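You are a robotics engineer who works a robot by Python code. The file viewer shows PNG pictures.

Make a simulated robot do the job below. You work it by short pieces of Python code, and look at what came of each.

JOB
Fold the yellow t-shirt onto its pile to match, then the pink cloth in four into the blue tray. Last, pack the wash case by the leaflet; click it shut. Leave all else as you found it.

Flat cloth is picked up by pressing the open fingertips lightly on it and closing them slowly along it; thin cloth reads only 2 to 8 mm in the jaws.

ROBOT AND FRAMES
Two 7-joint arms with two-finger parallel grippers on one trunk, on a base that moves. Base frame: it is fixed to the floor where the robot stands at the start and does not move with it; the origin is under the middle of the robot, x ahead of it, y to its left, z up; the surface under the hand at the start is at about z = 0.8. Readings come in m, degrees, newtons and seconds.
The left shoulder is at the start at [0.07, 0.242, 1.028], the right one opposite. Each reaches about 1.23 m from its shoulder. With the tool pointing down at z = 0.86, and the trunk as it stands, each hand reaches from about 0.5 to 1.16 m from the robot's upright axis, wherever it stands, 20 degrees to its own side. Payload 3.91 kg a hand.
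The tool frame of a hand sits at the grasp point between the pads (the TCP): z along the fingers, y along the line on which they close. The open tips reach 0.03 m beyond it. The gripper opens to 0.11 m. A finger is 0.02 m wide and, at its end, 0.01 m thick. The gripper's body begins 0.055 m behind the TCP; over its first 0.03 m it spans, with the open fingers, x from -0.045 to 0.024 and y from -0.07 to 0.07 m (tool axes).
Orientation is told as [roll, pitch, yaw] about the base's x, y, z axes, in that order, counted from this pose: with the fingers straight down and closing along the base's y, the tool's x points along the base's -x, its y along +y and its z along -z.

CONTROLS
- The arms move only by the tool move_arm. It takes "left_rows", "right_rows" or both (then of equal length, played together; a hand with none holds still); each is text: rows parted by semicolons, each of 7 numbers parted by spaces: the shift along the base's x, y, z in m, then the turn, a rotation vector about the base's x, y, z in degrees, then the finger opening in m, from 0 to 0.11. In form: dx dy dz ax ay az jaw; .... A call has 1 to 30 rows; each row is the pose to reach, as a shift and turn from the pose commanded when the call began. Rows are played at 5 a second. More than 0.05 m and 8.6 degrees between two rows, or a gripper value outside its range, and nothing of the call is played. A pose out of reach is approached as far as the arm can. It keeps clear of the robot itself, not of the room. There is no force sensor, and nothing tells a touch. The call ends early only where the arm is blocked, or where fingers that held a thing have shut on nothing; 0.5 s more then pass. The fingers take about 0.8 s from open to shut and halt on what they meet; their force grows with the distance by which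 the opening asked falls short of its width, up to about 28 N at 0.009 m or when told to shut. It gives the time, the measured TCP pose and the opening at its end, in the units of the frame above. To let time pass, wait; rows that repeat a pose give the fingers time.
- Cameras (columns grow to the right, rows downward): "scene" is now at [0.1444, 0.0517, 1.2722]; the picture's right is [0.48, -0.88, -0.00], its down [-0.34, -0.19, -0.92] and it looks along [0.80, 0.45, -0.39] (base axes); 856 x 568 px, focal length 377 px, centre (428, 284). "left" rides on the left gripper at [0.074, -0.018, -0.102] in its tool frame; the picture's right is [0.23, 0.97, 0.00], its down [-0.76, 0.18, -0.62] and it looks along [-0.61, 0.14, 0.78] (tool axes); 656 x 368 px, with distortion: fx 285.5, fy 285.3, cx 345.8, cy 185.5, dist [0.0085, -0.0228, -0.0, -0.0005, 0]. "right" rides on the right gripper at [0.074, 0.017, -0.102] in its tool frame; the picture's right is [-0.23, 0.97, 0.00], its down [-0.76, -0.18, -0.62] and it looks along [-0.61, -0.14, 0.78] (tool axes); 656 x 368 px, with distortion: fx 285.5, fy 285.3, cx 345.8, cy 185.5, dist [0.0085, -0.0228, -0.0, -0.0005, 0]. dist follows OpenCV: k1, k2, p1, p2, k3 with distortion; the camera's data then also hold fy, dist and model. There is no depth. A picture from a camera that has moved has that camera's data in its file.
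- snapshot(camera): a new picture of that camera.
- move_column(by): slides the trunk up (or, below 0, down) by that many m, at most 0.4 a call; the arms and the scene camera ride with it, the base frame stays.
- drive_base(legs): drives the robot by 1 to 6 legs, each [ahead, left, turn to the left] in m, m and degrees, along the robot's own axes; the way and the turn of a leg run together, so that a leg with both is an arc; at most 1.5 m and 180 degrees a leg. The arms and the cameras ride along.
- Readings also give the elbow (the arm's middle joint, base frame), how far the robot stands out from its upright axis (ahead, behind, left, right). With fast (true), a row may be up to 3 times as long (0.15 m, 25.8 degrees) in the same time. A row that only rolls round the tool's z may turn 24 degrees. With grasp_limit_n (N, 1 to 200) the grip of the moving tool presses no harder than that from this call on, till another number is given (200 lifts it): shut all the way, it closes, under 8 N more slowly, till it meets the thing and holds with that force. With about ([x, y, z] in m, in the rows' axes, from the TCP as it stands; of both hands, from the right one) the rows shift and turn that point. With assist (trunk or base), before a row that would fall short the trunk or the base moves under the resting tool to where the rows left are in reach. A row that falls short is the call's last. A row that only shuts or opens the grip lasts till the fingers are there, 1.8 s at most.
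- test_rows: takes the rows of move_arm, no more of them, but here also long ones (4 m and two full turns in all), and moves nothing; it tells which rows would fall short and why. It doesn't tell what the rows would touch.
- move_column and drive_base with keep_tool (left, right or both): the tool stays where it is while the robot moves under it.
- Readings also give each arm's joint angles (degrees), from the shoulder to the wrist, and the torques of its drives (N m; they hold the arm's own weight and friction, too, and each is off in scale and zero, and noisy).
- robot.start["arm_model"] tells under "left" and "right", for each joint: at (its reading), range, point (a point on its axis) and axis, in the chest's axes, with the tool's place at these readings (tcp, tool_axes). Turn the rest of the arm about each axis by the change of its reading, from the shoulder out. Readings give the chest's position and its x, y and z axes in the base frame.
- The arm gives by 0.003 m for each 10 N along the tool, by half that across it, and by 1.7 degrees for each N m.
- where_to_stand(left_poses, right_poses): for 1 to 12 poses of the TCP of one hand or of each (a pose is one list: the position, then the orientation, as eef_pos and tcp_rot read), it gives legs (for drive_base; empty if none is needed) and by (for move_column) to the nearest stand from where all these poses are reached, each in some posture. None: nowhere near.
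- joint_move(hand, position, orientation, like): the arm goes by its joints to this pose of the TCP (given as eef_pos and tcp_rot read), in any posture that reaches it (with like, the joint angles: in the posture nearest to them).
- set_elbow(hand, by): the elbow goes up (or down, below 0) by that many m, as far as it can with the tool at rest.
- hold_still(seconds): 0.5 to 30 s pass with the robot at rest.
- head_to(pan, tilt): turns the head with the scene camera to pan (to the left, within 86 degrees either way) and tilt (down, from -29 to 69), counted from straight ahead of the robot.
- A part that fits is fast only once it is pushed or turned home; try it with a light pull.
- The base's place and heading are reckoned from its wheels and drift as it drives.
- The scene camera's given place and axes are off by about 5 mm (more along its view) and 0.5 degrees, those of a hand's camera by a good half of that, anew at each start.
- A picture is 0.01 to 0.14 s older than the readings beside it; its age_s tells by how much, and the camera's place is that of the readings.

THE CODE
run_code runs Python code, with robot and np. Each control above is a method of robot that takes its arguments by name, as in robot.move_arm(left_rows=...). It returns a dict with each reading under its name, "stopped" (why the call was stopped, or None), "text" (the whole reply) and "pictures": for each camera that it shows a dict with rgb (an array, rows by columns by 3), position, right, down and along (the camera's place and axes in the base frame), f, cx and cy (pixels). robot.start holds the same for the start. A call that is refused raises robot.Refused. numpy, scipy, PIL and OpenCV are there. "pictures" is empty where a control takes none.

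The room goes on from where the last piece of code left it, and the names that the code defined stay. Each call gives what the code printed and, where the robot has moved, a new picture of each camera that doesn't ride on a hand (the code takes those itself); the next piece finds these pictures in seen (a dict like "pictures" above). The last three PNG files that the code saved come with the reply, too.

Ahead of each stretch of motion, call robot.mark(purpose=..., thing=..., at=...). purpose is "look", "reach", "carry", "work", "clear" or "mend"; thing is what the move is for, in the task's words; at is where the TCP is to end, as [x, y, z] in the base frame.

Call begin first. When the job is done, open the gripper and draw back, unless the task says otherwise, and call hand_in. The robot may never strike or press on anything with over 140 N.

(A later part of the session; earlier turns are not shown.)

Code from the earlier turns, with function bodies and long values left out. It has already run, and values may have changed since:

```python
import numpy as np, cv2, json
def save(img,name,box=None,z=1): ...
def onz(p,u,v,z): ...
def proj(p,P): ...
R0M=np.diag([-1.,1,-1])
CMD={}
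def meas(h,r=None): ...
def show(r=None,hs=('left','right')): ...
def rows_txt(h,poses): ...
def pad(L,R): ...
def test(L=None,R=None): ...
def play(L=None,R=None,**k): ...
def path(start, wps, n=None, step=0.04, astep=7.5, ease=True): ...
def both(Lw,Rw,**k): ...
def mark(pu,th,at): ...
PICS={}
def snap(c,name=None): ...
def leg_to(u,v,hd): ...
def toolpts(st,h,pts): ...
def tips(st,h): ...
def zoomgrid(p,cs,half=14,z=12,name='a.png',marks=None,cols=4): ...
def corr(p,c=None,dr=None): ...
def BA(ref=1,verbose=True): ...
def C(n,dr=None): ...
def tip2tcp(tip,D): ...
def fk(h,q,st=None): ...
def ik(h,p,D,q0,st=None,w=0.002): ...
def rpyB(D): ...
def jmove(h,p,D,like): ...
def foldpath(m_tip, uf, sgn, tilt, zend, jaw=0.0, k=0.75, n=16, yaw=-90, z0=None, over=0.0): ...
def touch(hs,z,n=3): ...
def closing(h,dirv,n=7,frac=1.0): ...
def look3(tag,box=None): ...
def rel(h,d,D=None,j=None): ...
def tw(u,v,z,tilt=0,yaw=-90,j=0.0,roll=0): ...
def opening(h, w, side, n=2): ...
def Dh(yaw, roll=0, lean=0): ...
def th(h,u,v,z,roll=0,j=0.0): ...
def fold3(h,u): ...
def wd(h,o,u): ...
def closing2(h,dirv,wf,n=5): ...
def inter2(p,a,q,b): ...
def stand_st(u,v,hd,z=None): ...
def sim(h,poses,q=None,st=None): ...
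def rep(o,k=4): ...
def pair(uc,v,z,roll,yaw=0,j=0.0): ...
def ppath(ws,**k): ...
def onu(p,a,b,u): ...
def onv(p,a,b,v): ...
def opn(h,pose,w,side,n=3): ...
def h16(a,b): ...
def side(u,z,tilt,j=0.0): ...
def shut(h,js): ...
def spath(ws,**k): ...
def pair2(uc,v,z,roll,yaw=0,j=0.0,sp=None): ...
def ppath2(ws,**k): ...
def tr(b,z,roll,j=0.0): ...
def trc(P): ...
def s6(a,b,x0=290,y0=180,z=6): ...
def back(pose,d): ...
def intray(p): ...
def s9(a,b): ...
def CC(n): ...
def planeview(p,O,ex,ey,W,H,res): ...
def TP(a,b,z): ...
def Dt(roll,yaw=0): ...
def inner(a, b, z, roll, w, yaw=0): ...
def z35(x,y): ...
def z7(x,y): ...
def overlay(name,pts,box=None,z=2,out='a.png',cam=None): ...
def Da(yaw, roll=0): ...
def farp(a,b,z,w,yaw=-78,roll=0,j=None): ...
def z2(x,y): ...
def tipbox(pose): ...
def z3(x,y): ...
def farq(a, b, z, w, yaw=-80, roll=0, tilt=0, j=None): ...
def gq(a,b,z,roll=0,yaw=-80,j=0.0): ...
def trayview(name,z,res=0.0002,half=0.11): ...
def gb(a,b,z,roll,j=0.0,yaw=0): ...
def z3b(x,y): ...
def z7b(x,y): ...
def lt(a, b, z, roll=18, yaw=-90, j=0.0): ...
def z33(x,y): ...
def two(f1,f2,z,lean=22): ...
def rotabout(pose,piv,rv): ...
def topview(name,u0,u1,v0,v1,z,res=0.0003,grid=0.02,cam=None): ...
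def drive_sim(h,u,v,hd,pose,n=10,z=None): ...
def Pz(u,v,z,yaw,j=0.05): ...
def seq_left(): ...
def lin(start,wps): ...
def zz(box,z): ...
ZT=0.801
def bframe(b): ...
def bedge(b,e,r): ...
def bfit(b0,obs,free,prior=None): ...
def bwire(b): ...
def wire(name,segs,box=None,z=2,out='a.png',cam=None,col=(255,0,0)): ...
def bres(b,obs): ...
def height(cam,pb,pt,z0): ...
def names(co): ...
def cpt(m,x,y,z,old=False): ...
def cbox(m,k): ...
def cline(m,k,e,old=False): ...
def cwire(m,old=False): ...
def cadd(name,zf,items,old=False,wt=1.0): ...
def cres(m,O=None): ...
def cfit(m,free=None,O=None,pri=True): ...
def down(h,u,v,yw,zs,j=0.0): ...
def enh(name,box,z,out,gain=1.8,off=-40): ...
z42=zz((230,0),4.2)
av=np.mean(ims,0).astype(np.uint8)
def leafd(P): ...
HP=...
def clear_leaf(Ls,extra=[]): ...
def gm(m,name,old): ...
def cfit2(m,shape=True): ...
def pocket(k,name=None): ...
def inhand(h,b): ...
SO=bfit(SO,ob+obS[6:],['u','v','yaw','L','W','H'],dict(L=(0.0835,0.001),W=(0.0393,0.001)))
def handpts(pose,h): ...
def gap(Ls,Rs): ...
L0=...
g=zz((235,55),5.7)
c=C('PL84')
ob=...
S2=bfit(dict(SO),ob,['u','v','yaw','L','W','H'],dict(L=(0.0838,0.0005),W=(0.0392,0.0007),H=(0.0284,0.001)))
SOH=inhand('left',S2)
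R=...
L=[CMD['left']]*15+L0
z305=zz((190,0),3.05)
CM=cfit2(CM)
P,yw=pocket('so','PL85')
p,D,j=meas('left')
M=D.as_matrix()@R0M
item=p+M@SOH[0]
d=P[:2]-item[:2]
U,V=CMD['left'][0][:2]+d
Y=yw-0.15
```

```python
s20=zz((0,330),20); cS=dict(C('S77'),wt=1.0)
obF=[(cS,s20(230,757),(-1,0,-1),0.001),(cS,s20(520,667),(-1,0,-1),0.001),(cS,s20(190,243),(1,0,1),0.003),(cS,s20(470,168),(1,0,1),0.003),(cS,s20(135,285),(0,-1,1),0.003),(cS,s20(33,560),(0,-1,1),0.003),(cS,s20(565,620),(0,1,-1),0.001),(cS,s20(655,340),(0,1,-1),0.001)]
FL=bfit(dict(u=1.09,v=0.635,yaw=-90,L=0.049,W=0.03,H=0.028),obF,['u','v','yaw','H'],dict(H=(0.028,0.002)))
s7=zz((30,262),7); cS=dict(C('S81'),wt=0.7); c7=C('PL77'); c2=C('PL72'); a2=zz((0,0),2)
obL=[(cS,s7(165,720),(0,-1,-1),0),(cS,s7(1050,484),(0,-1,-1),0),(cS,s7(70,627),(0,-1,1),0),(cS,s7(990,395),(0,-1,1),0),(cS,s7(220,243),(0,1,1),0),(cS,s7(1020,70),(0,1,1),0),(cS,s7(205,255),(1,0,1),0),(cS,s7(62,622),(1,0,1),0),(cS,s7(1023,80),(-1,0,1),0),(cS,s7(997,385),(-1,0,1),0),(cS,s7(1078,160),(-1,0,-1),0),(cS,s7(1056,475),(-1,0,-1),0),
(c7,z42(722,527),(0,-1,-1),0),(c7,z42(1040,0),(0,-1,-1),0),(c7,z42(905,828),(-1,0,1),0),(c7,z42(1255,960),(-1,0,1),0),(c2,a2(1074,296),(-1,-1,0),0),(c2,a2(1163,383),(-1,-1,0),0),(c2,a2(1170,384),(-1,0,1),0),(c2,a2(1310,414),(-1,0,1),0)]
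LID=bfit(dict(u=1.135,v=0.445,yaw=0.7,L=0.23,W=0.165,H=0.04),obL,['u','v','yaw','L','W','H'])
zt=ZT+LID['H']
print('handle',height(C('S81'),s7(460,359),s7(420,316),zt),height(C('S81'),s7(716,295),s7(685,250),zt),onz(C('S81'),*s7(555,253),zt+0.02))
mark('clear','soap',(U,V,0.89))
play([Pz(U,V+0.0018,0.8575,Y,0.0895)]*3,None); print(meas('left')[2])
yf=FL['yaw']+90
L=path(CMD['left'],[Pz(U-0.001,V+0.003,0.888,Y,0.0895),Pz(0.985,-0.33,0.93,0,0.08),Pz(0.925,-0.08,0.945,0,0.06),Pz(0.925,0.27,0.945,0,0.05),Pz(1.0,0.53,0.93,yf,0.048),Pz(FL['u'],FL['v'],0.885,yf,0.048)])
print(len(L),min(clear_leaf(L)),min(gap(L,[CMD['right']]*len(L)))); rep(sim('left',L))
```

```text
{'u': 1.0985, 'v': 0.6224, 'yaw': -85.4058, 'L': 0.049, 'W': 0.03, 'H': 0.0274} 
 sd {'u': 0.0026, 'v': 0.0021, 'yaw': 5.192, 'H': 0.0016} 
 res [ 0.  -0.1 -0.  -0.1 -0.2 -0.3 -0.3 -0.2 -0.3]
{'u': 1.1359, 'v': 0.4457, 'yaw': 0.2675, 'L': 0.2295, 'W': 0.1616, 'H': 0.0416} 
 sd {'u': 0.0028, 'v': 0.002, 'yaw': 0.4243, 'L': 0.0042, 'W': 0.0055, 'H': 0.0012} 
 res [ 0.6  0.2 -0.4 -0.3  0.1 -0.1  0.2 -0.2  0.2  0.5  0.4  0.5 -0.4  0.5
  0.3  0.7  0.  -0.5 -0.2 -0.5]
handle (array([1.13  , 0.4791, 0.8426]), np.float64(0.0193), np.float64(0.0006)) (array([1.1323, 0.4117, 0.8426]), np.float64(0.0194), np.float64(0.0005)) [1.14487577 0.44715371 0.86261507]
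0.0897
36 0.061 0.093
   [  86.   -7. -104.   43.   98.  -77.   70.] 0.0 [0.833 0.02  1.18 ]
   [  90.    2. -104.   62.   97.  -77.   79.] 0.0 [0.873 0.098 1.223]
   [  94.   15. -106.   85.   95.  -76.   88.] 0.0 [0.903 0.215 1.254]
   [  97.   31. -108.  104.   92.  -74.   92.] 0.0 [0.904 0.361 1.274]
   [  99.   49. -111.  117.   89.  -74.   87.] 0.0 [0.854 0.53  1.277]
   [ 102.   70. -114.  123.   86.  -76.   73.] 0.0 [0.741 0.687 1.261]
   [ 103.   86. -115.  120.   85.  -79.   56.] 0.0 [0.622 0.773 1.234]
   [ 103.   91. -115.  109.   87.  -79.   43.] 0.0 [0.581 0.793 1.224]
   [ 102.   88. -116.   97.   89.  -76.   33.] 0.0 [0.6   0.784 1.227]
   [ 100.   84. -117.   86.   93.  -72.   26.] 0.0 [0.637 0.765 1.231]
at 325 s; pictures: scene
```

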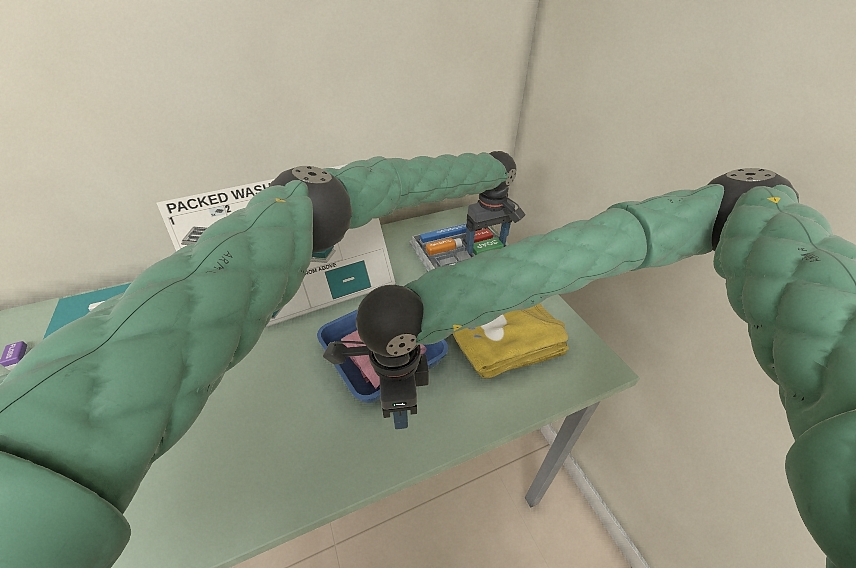

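```python
L=path(CMD['left'],[Pz(U-0.001,V+0.003,0.888,Y,0.0895),Pz(0.985,-0.33,0.93,0,0.08),Pz(0.935,-0.08,0.945,0,0.06),Pz(0.955,0.24,0.95,0,0.05),Pz(1.045,0.46,0.94,yf,0.048),Pz(1.088,0.595,0.912,yf,0.048),Pz(FL['u'],FL['v'],0.885,yf,0.048)])
o=sim('left',L); print(len(L),min(clear_leaf(L)),max(x[0][1] for x in o))
if min(clear_leaf(L))>0.04 and test(L,None):
    mark('reach','floss',(FL['u'],FL['v'],0.848)); play(L,None)
show(hs=('left',))
snap('left','PL87'); snap('scene','S87'); save(PICS['PL87']['rgb'],'a.png',None,2); save(PICS['PL87']['rgb'],'b.png',(285,25,405,165),7)
```

```text
35 0.032 84.78136760327075
t 324.7 stopped None base [0.2009, 0.1284, -11.7] chest [0.2136, 0.1229, 1.2269]
left p [ 1.0436 -0.4269  0.8581] err mm [ 0.1 -1.6  0.6] rpy [0.2 0.  0.5] dang 0.2 jaw 0.0897
   q [84.8, -8.0, -105.0, 41.2, 96.9, -76.4, 69.5] tq [84.35, -3.8, 13.72, -3.14, 0.4, -0.27, 0.03] elbow [0.824 0.019 1.17 ]
at 325 s; pictures: a.png, b.png
```

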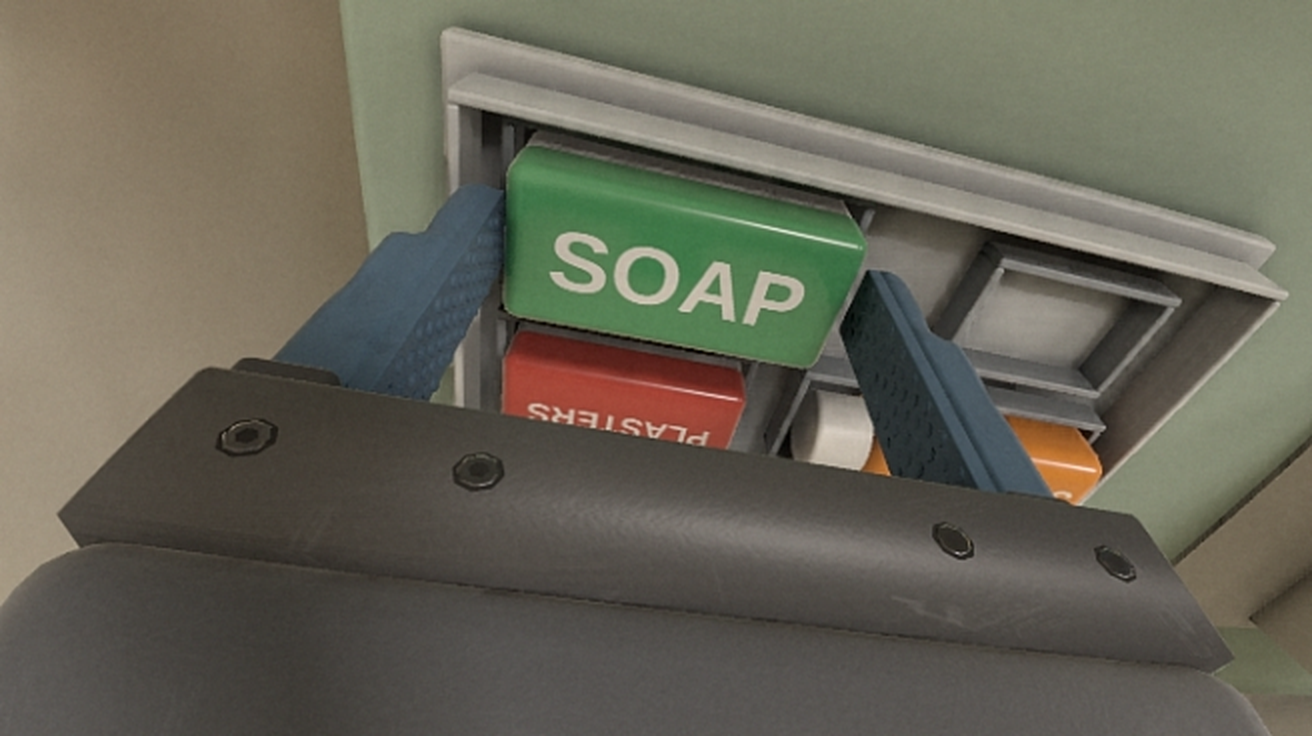

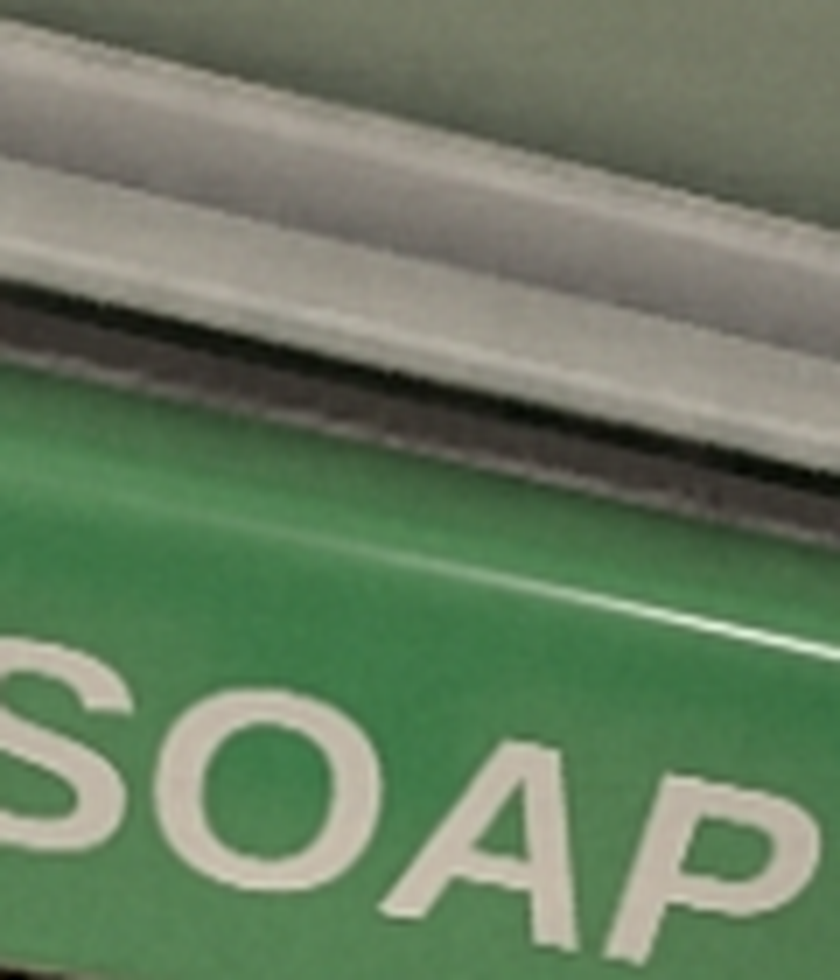

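```python
HP=HP[:9]
print(clear_leaf(L))
if min(clear_leaf(L))>0.04 and test(L,None):
    mark('reach','floss',(FL['u'],FL['v'],0.848)); play(L,None)
show(hs=('left',))
snap('left','PL88'); snap('scene','S88'); save(PICS['PL88']['rgb'],'a.png',None,2); save(PICS['PL88']['rgb'],'b.png',(285,25,405,165),7)
```

```text
[np.float64(0.194), np.float64(0.193), np.float64(0.184), np.float64(0.17), np.float64(0.153), np.float64(0.137), np.float64(0.123), np.float64(0.112), np.float64(0.106), np.float64(0.109), np.float64(0.113), np.float64(0.118), np.float64(0.12), np.float64(0.119), np.float64(0.116), np.float64(0.113), np.float64(0.109), np.float64(0.104), np.float64(0.098), np.float64(0.092), np.float64(0.088), np.float64(0.079), np.float64(0.065), np.float64(0.055), np.float64(0.065), np.float64(0.09), np.float64(0.118), np.float64(0.146), np.float64(0.173), np.float64(0.197), np.float64(0.217), np.float64(0.236), np.float64(0.252), np.float64(0.266), np.float64(0.279)]
test: every row is in reach
t 332.7 stopped None base [0.201, 0.1284, -11.7] chest [0.2111, 0.1313, 1.2302]
left p [1.0988 0.6231 0.8848] err mm [ 0.3  0.7 -0.2] rpy [0.1 0.2 4.6] dang 0.2 jaw 0.0479
   q [97.8, 83.7, -114.8, 87.1, 91.5, -72.9, 27.5] tq [33.64, -10.81, 22.11, -2.61, 0.29, -0.19, 0.03] elbow [0.635 0.773 1.228]
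at 333 s; pictures: scene, a.png, b.png
```

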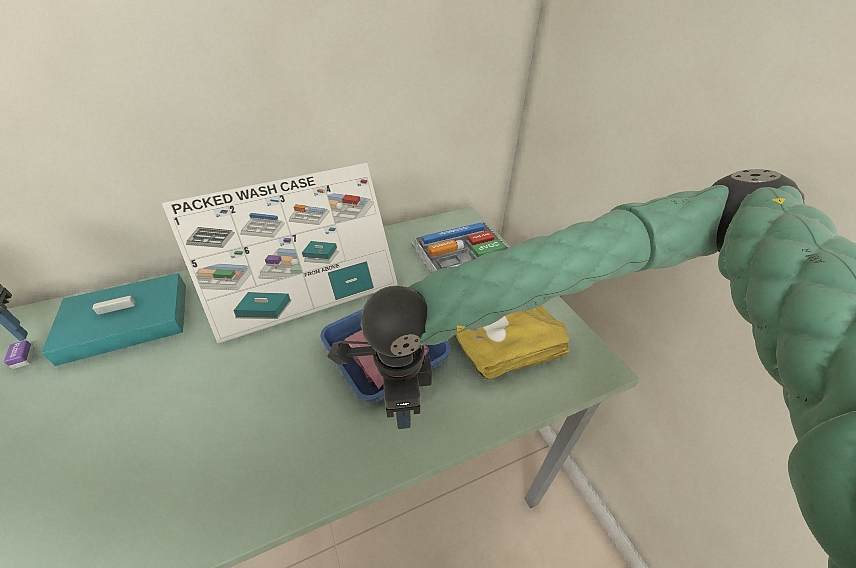

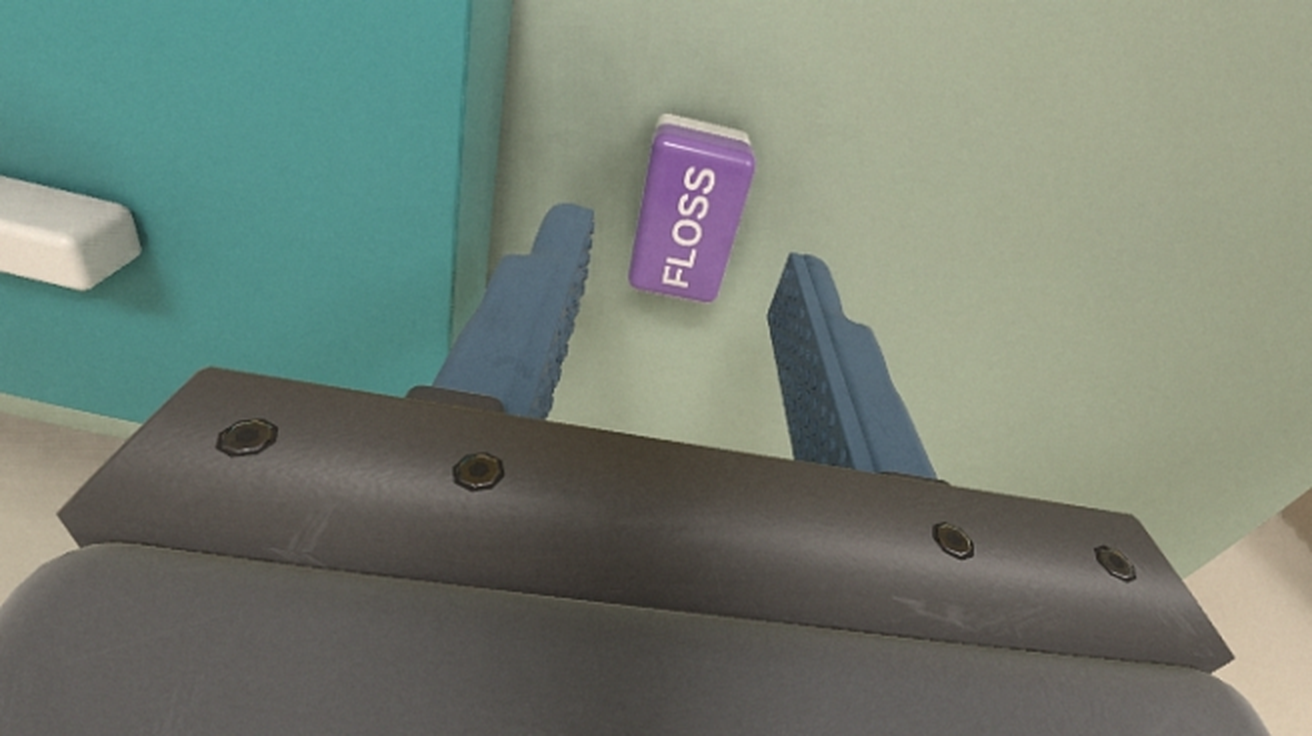

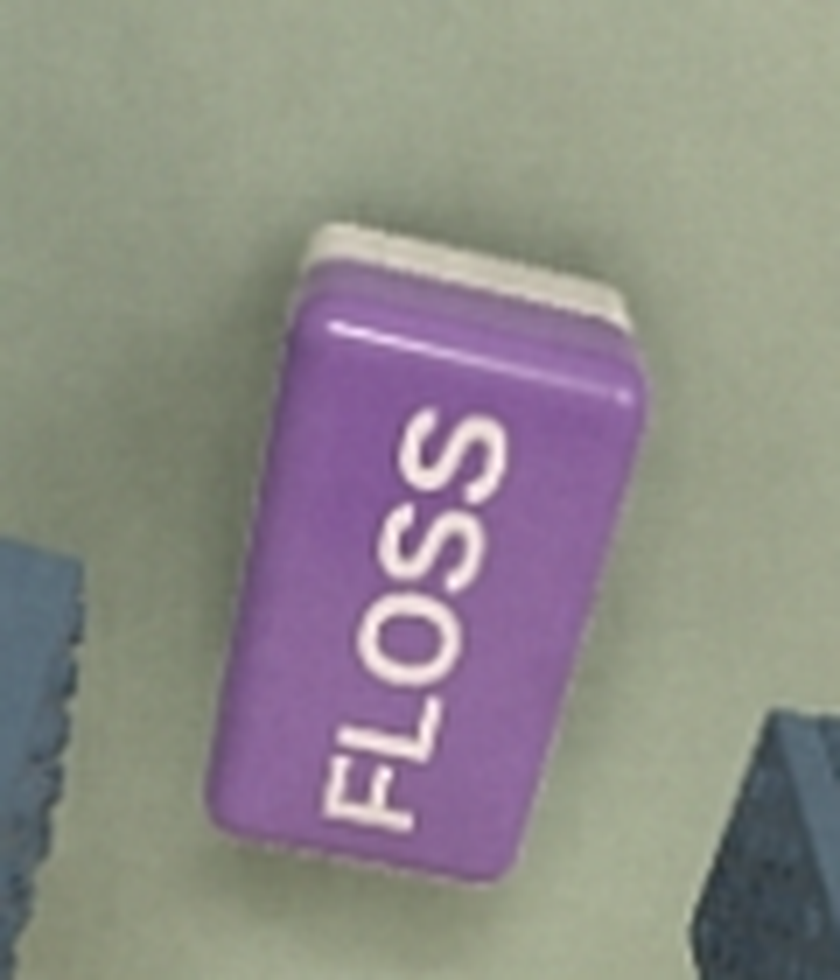

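```python
print(FL, LID, CM)
show()
```

```text
{'u': np.float64(1.0984925507665795), 'v': np.float64(0.6223830725483844), 'yaw': np.float64(-85.40579429787421), 'L': 0.049, 'W': 0.03, 'H': np.float64(0.027396965588535507)} {'u': np.float64(1.1358821063557982), 'v': np.float64(0.44574526093367484), 'yaw': np.float64(0.26749389691751335), 'L': np.float64(0.22954819885748046), 'W': np.float64(0.1615993086543121), 'H': np.float64(0.04161506549911484)} {'u': np.float64(1.0904147298066664), 'v': np.float64(-0.37310628954962355), 'yaw': np.float64(0.4941909843210167), 'zr': np.float64(0.8264518071514736), 'zp': np.float64(0.8203607819673685), 'hu': np.float64(0.07685348524637443), 'hv': np.float64(0.11066228983561663), 'du': np.float64(-0.004563034410499486), 'dv': np.float64(0.0012191000556409227), 'dy': np.float64(-0.21779501529736778), 'tbN': np.float64(0.036389351461949854), 'tbF': np.float64(0.06685188345299647), 'tbL': np.float64(0.09830937111523817), 'tbR': np.float64(-0.0975977555529888), 'shN': np.float64(-0.016176706003264978), 'shF': np.float64(0.021496571614916745), 'shL': np.float64(0.09950537834467867), 'shR': np.float64(-0.005973920332363026), 'plN': np.float64(-0.01811583526486041), 'plF': np.float64(0.02347470445482199), 'plL': np.float64(-0.023722370557152428), 'plR': np.float64(-0.09884086361800662), 'soN': np.float64(-0.07256794153181083), 'soF': np.float64(-0.02732299501093492), 'soL': np.float64(-0.009790027334841463), 'soR': np.float64(-0.10005552627124603), 'flN': np.float64(-0.06524343544920234), 'flF': np.float64(-0.029176439134932185), 'flL': np.float64(0.08769925007326558), 'flR': np.float64(0.03211176085609828)}
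t 332.7 stopped None base [0.201, 0.1284, -11.7] chest [0.2111, 0.1313, 1.2302]
left p [1.0988 0.6231 0.8848] err mm [ 0.3  0.7 -0.2] rpy [0.1 0.2 4.6] dang 0.2 jaw 0.0479
   q [97.8, 83.7, -114.8, 87.1, 91.5, -72.9, 27.5] tq [33.64, -10.81, 22.11, -2.61, 0.29, -0.19, 0.03] elbow [0.635 0.773 1.228]
right p [ 0.656  -0.0429  0.9048] err mm [ 1.   2.1 -0.2] rpy [-1.00e-01 -2.00e-01 -1.05e+02] dang 0.2 jaw 0.0414
   q [84.8, 28.7, -103.2, 133.7, -104.6, 82.1, 11.7] tq [37.67, 0.44, 11.97, 4.81, -0.1, -0.03, 0.21] elbow [ 0.583 -0.533  1.178]
at 333 s; pictures: none, as the robot has not moved
```

```python
z_=zz((285,25),7); cam=C('PL88')
obs=[(cam,z_(345,222),(-1,0,-1),0.001),(cam,z_(610,286),(-1,0,-1),0.001),
(cam,z_(283,345),(0,1,1),0.003),(cam,z_(206,780),(0,1,1),0.003),
(cam,z_(644,430),(0,-1,1),0.003),(cam,z_(522,850),(0,-1,1),0.003),
(cam,z_(240,841),(1,0,1),0.003),(cam,z_(480,884),(1,0,1),0.003)]
FL2=bfit(FL,obs,['u','v','yaw','L','W','H'],prior={'L':(0.049,0.002),'W':(0.030,0.002),'H':(0.0275,0.002)})
wire('PL88',bwire(FL2),(285,25,400,165),7,'a.png')
save(PICS['PL88']['rgb'],'b.png',None,2)
```

```text
{'u': 1.1009, 'v': 0.6252, 'yaw': -84.9633, 'L': 0.0484, 'W': 0.0296, 'H': 0.0271} 
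 sd {'u': 0.0006, 'v': 0.0004, 'yaw': 0.8045, 'L': 0.0011, 'W': 0.0007, 'H': 0.0017} 
 res [ 0.  -0.1 -0.1  0.  -0.1 -0.   0.1 -0.2 -0.3 -0.2 -0.2]
at 333 s; pictures: a.png, b.png
```

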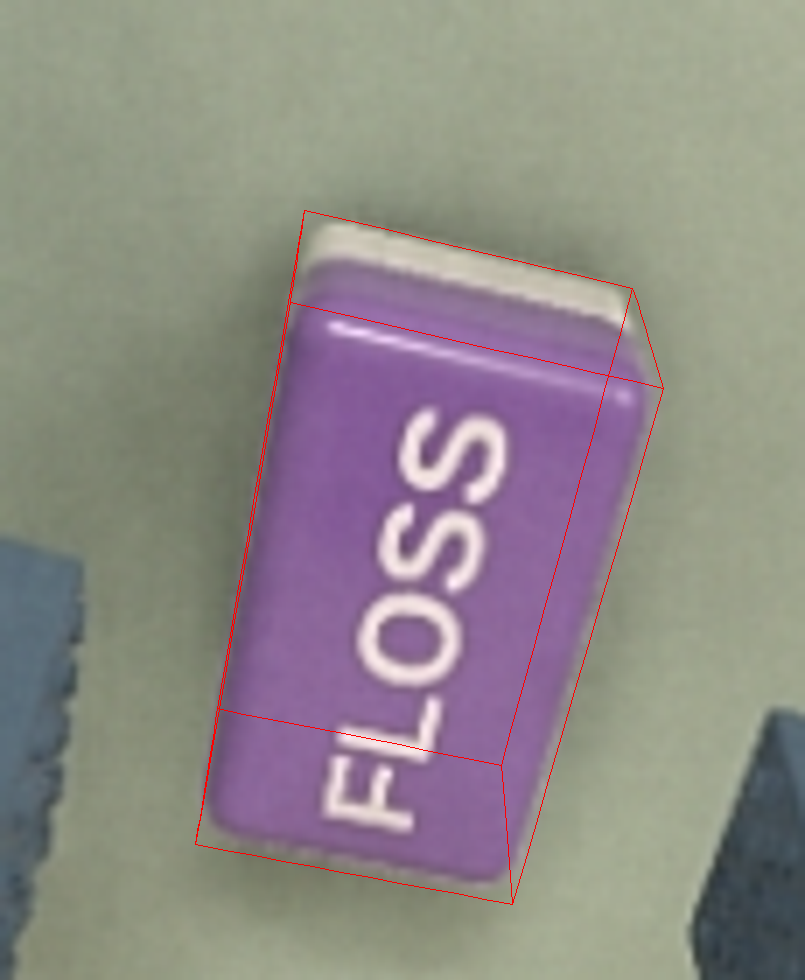

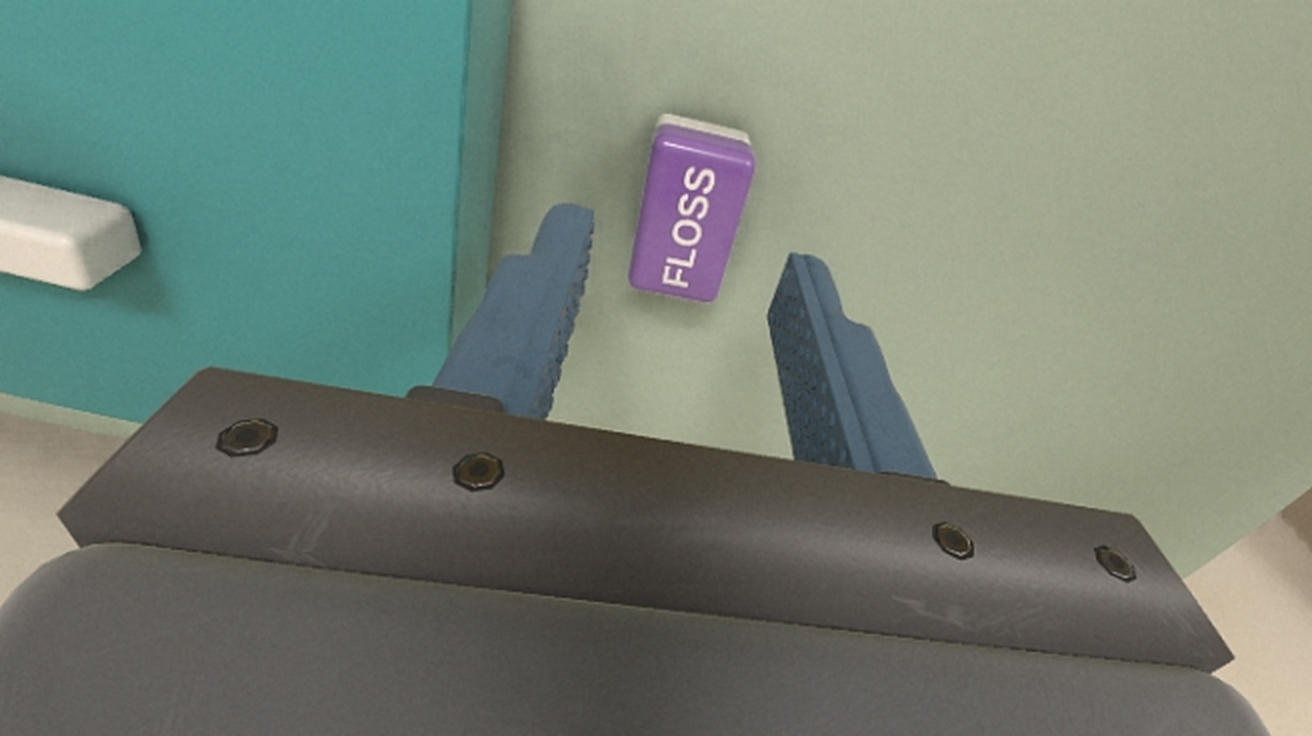

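```python
p=snap('scene','PS89')
save(p['rgb'],'a.png',None,1.6)
print([k for k in PICS.keys()][-60:])
for pt in [(1.0,0.265,0.80),(1.016,-0.16,0.80),(1.16,0.265,1.062),(1.17,-0.16,1.062)]:
    print(proj(p,np.array(pt)))
```

```text
['PL61', 'S61', 'PR61', 'PL62', 'PL63', 'PL64', 'S64', 'PR64', 'PL65', 'S65', 'PR65', 'S66', 'PR66', 'PR67', 'S67', 'PR68', 'S68', 'PL70', 'PR70', 'S70', 'PL71', 'PR71', 'S71', 'PL72', 'PL73', 'S73', 'PL74', 'S74', 'PL75', 'S75', 'PL76', 'S76', 'PL77', 'S77', 'tmp', 'PL78', 'PL79', 'S79', 'PL80', 'S80', 'PR80', 'PL81', 'PR81', 'S81', 'PR82', 'PR83', 'S83', 'PL83', 'PR84', 'S84', 'PL84', 'PL85', 'S85', 'PL86', 'S86', 'PL87', 'S87', 'PL88', 'S88', 'PS89']
[217.72747648 344.56409086]
[401.51885328 287.93283692]
[167.34831925 201.14016833]
[373.90622962 163.11952837]
at 333 s; pictures: a.png
```

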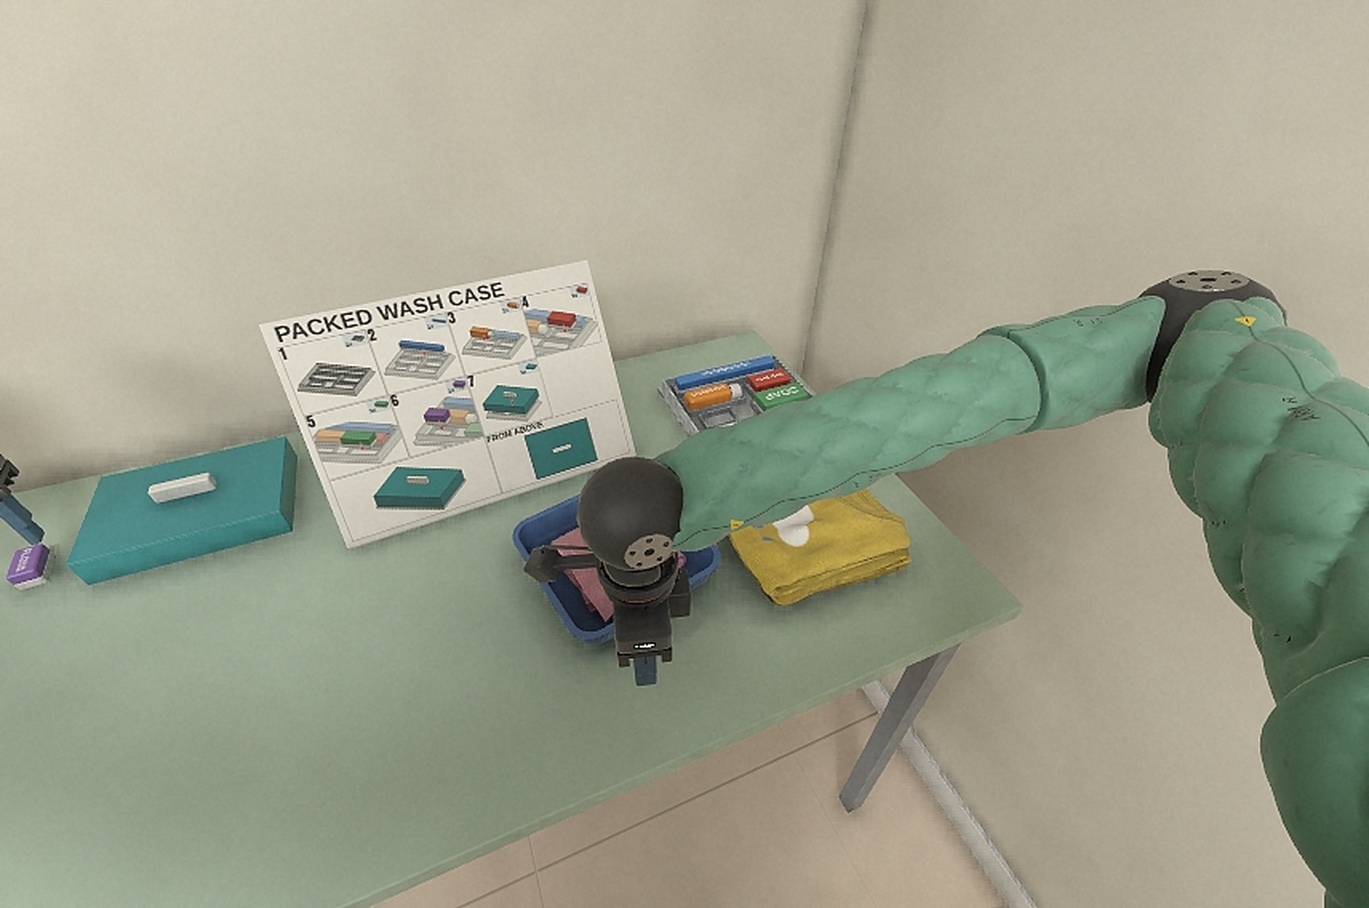

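```python
FL=FL2
u,v,yw=FL['u'],FL['v'],FL['yaw']+90
mark('reach','floss',(u,v,0.848))
L=[Pz(u-0.0005,v-0.0005,0.873,yw,0.048),Pz(u,v,0.858,yw,0.048),Pz(u,v,0.850,yw,0.048),Pz(u,v,0.848,yw,0.048)]
play(L,None); show(hs=['left'])
p,D,j=CMD['left']; play([(p,D,0.0)],None,grasp_limit_n=10); show(hs=['left'])
snap('left','PL89'); wire('PL89',bwire(FL),(270,40,440,220),5,'a.png')
save(PICS['PL89']['rgb'],'b.png',(270,40,440,220),5)
```

```text
t 334.0 stopped None base [0.2009, 0.1284, -11.7] chest [0.2113, 0.1315, 1.2301]
left p [1.101  0.6262 0.8481] err mm [0.1 1.  0.1] rpy [0.1 0.3 5.1] dang 0.3 jaw 0.0479
   q [94.4, 82.3, -115.3, 85.2, 92.3, -69.1, 27.3] tq [34.02, -8.15, 20.82, -2.59, 0.55, 0.04, -0.14] elbow [0.646 0.767 1.223]
t 335.9 stopped None base [0.2009, 0.1284, -11.7] chest [0.2114, 0.1315, 1.2301]
left p [1.1015 0.6259 0.848 ] err mm [ 0.6  0.7 -0. ] rpy [-0.   0.2  5.1] dang 0.2 jaw 0.0296
   q [94.2, 82.3, -115.0, 85.2, 92.2, -69.0, 27.3] tq [34.37, -6.98, 21.6, -0.85, 0.37, -0.24, -0.05] elbow [0.646 0.767 1.223]
at 336 s; pictures: scene, a.png, b.png
```

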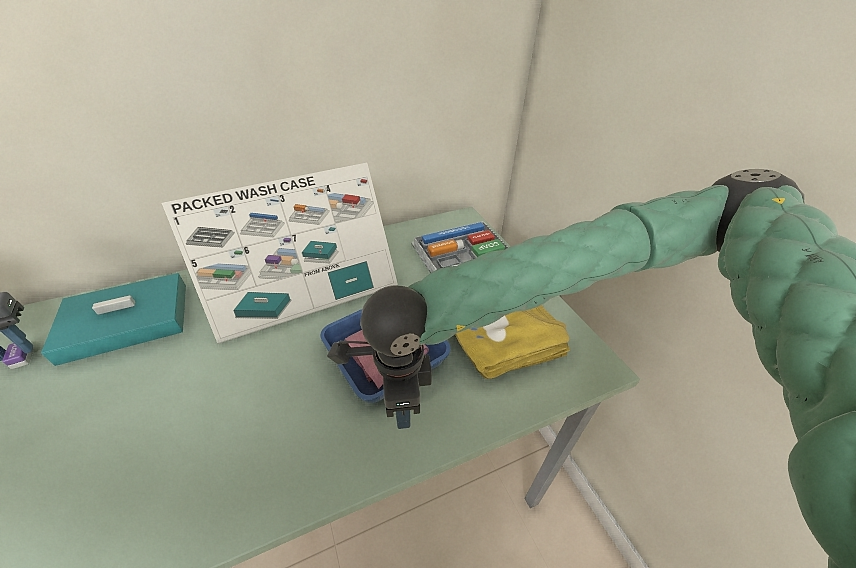

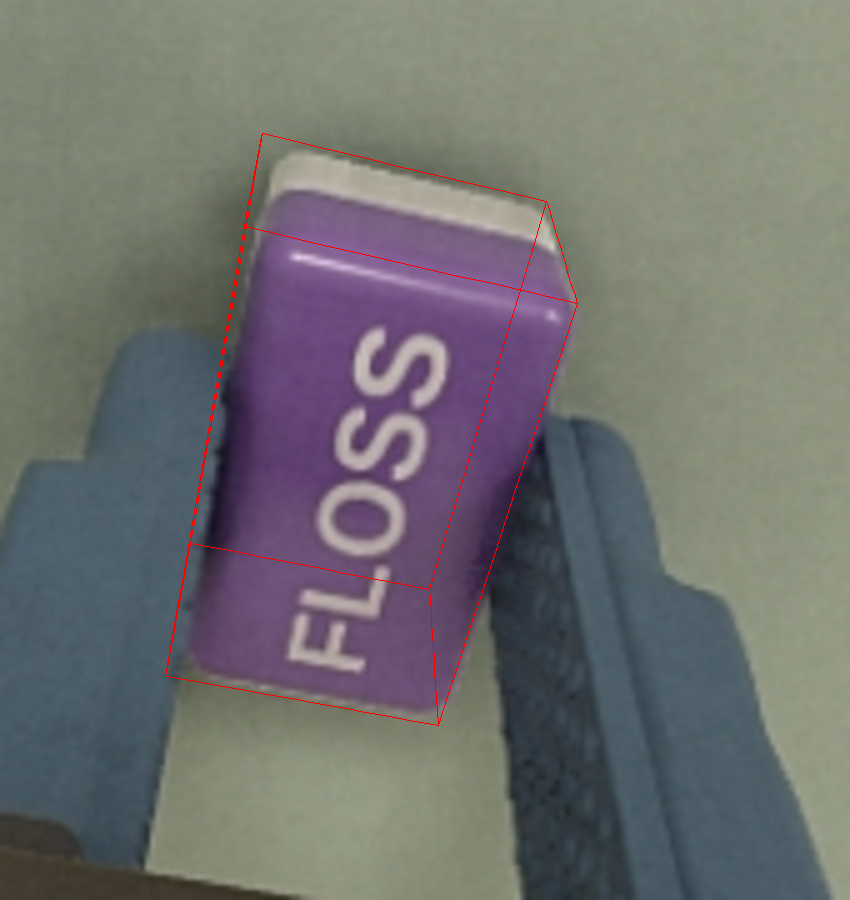

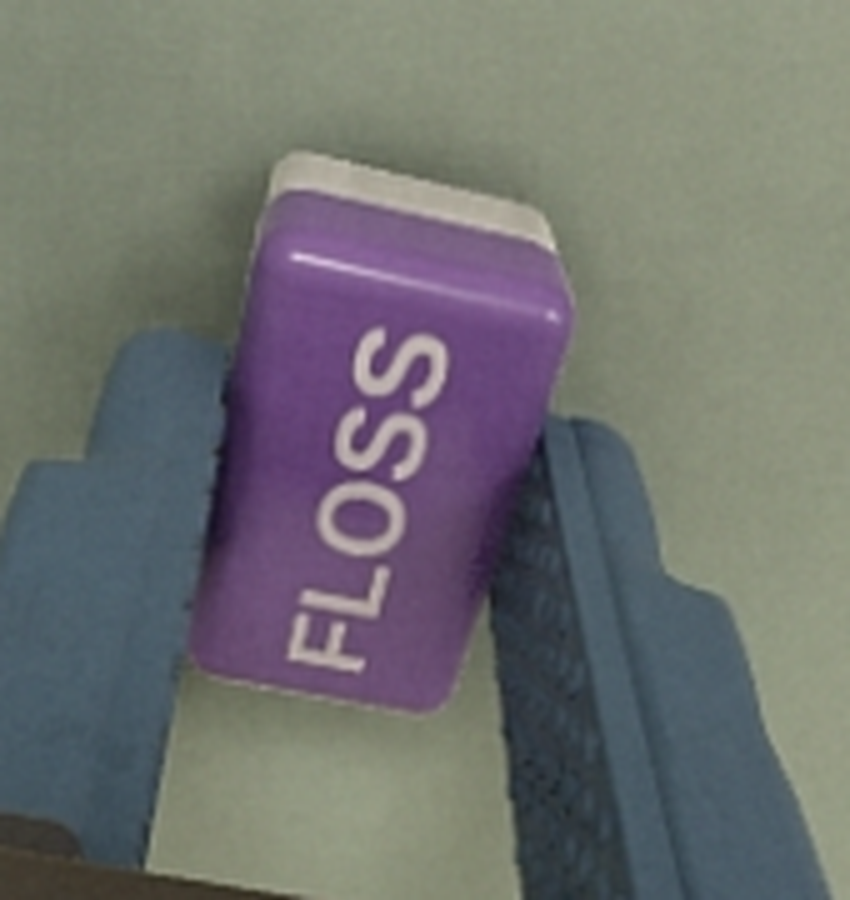

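```python
z_=zz((270,40),5); cam=C('PL89')
obs2=[(cam,z_(310,153),(-1,0,-1),0.001),(cam,z_(525,202),(-1,0,-1),0.001),
(cam,z_(245,270),(0,1,1),0.003),(cam,z_(193,630),(0,1,1),0.003),
(cam,z_(568,345),(0,-1,1),0.003),(cam,z_(460,672),(0,-1,1),0.003),
(cam,z_(230,677),(1,0,1),0.003),(cam,z_(410,712),(1,0,1),0.003)]
FL3=bfit(FL,obs2,['u','v','yaw','L','W','H'],prior={'L':(0.0484,0.001),'W':(0.0296,0.0005),'H':(0.0271,0.001)})
dfl,dyf=inhand('left',FL3); print(dfl,dyf)
P,yw=pocket('fl','PL85'); print(P,yw)
ywh=yw-90-dyf
wps=[Pz(1.098,0.622,0.885,5,0),Pz(1.085,0.59,0.925,0,0),Pz(1.045,0.46,0.94,-18,0),Pz(0.955,0.24,0.95,-45,0),Pz(0.935,-0.08,0.945,-75,0),Pz(0.985,-0.28,0.93,-88,0),Pz(P[0]-0.003,P[1],0.90,ywh,0),Pz(P[0],P[1],0.88,ywh,0)]
L=path(CMD['left'],wps); print(len(L))
print(clear_leaf(L,extra=[(0.025,0,0.047),(-0.025,0,0.047)]))
print(gap(L,[CMD['right']]*len(L)))
print(test(L[:30],None))
try: rep(sim('left',L))
except Exception as e: print(e)
```

```text
{'u': 1.1012, 'v': 0.6265, 'yaw': -84.1137, 'L': 0.0484, 'W': 0.0295, 'H': 0.027} 
 sd {'u': 0.0004, 'v': 0.0003, 'yaw': 0.6795, 'L': 0.0007, 'W': 0.0004, 'H': 0.0008} 
 res [ 0.1 -0.1  0.6 -0.8  0.4 -0.6 -0.5  0.4 -0.  -0.2 -0.1]
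[7.95232653e-05 5.69833901e-04 4.70005639e-02] 0.7862918778381527
[ 1.04446191 -0.31281925  0.82036078] 0.7129040600281628
33
[np.float64(0.28), np.float64(0.278), np.float64(0.269), np.float64(0.254), np.float64(0.233), np.float64(0.207), np.float64(0.176), np.float64(0.143), np.float64(0.111), np.float64(0.086), np.float64(0.077), np.float64(0.074), np.float64(0.051), np.float64(0.057), np.float64(0.063), np.float64(0.069), np.float64(0.074), np.float64(0.078), np.float64(0.082), np.float64(0.084), np.float64(0.087), np.float64(0.088), np.float64(0.088), np.float64(0.085), np.float64(0.082), np.float64(0.09), np.float64(0.099), np.float64(0.107), np.float64(0.114), np.float64(0.111), np.float64(0.094), np.float64(0.081), np.float64(0.072)]
[0.599, 0.595, 0.586, 0.572, 0.556, 0.537, 0.514, 0.485, 0.452, 0.418, 0.38, 0.34, 0.3, 0.261, 0.227, 0.197, 0.171, 0.152, 0.145, 0.14, 0.133, 0.137, 0.148, 0.158, 0.176, 0.198, 0.214, 0.231, 0.247, 0.272, 0.295, 0.309, 0.311]
test: every row is in reach
True
   [  95.   83. -114.   86.   92.  -71.   27.] 0.0 [0.643 0.77  1.225]
   [  99.   85. -112.   94.   90.  -78.   26.] 0.0 [0.629 0.778 1.231]
   [ 100.   82. -111.  104.   88.  -78.   25.] 0.0 [0.654 0.763 1.237]
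   [ 100.   75. -111.  117.   87.  -78.   26.] 0.0 [0.705 0.727 1.247]
   [  98.   58. -110.  118.   88.  -77.   25.] 0.0 [0.812 0.611 1.262]
   [  96.   39. -107.  109.   90.  -76.   19.] 0.0 [0.889 0.446 1.263]
   [  93.   23. -105.   94.   92.  -77.    9.] 0.0 [0.909 0.293 1.251]
   [  91.   12. -103.   77.   94.  -77.   -4.] 0.0 [0.898 0.196 1.231]
   [  87.    7. -104.   63.   94.  -76.  -14.] 0.0 [0.885 0.149 1.194]
   [  87.    7. -104.   63.   94.  -76.  -14.] 0.0 [0.885 0.149 1.194]
at 336 s; pictures: scene
```

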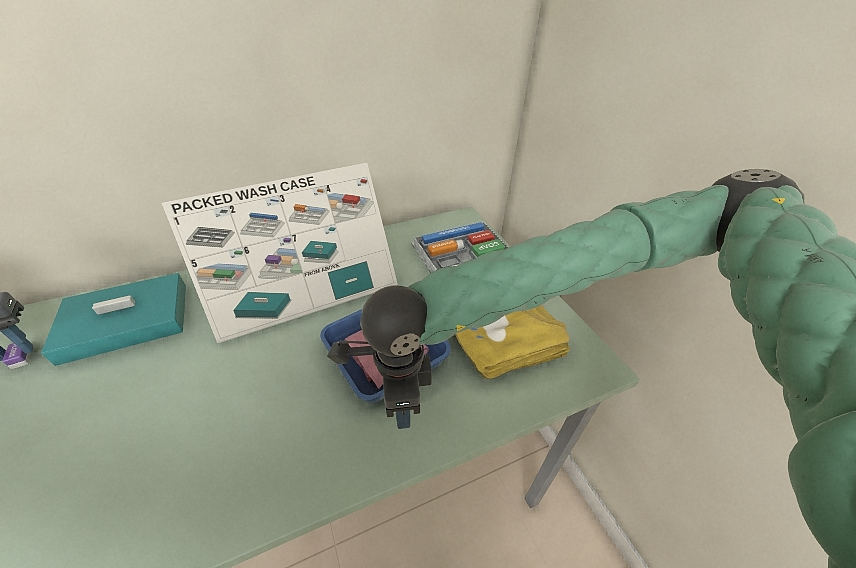

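```python
ywh=-89.7
wps[-2]=Pz(P[0]-0.003,P[1]+0.001,0.90,ywh,0); wps[-1]=Pz(P[0],P[1],0.88,ywh,0)
L=path(CMD['left'],wps,n=30); print(len(L), min(clear_leaf(L,extra=[(0.025,0,0.047),(-0.025,0,0.047)])))
mark('carry','floss',(P[0],P[1],0.857))
play(L,None); show(hs=['left'])
snap('left','PL90')
m=gm(CM,'PL87',False)
wire('PL90',cwire(m),(150,0,560,260),3,'a.png')
save(PICS['PL90']['rgb'],'b.png',(200,0,500,230),4)
```

```text
32 0.05
t 343.9 stopped None base [0.201, 0.1284, -11.7] chest [0.2143, 0.1241, 1.2273]
left p [ 1.0455 -0.3123  0.8799] err mm [ 1.1  0.5 -0.1] rpy [ -0.1   0.2 -89.4] dang 0.4 jaw 0.0293
   q [88.8, 7.7, -105.8, 64.9, 95.3, -74.8, -12.8] tq [84.42, -1.12, 18.6, -2.27, 0.53, -0.13, -0.25] elbow [0.885 0.154 1.206]
at 344 s; pictures: scene, a.png, b.png
```

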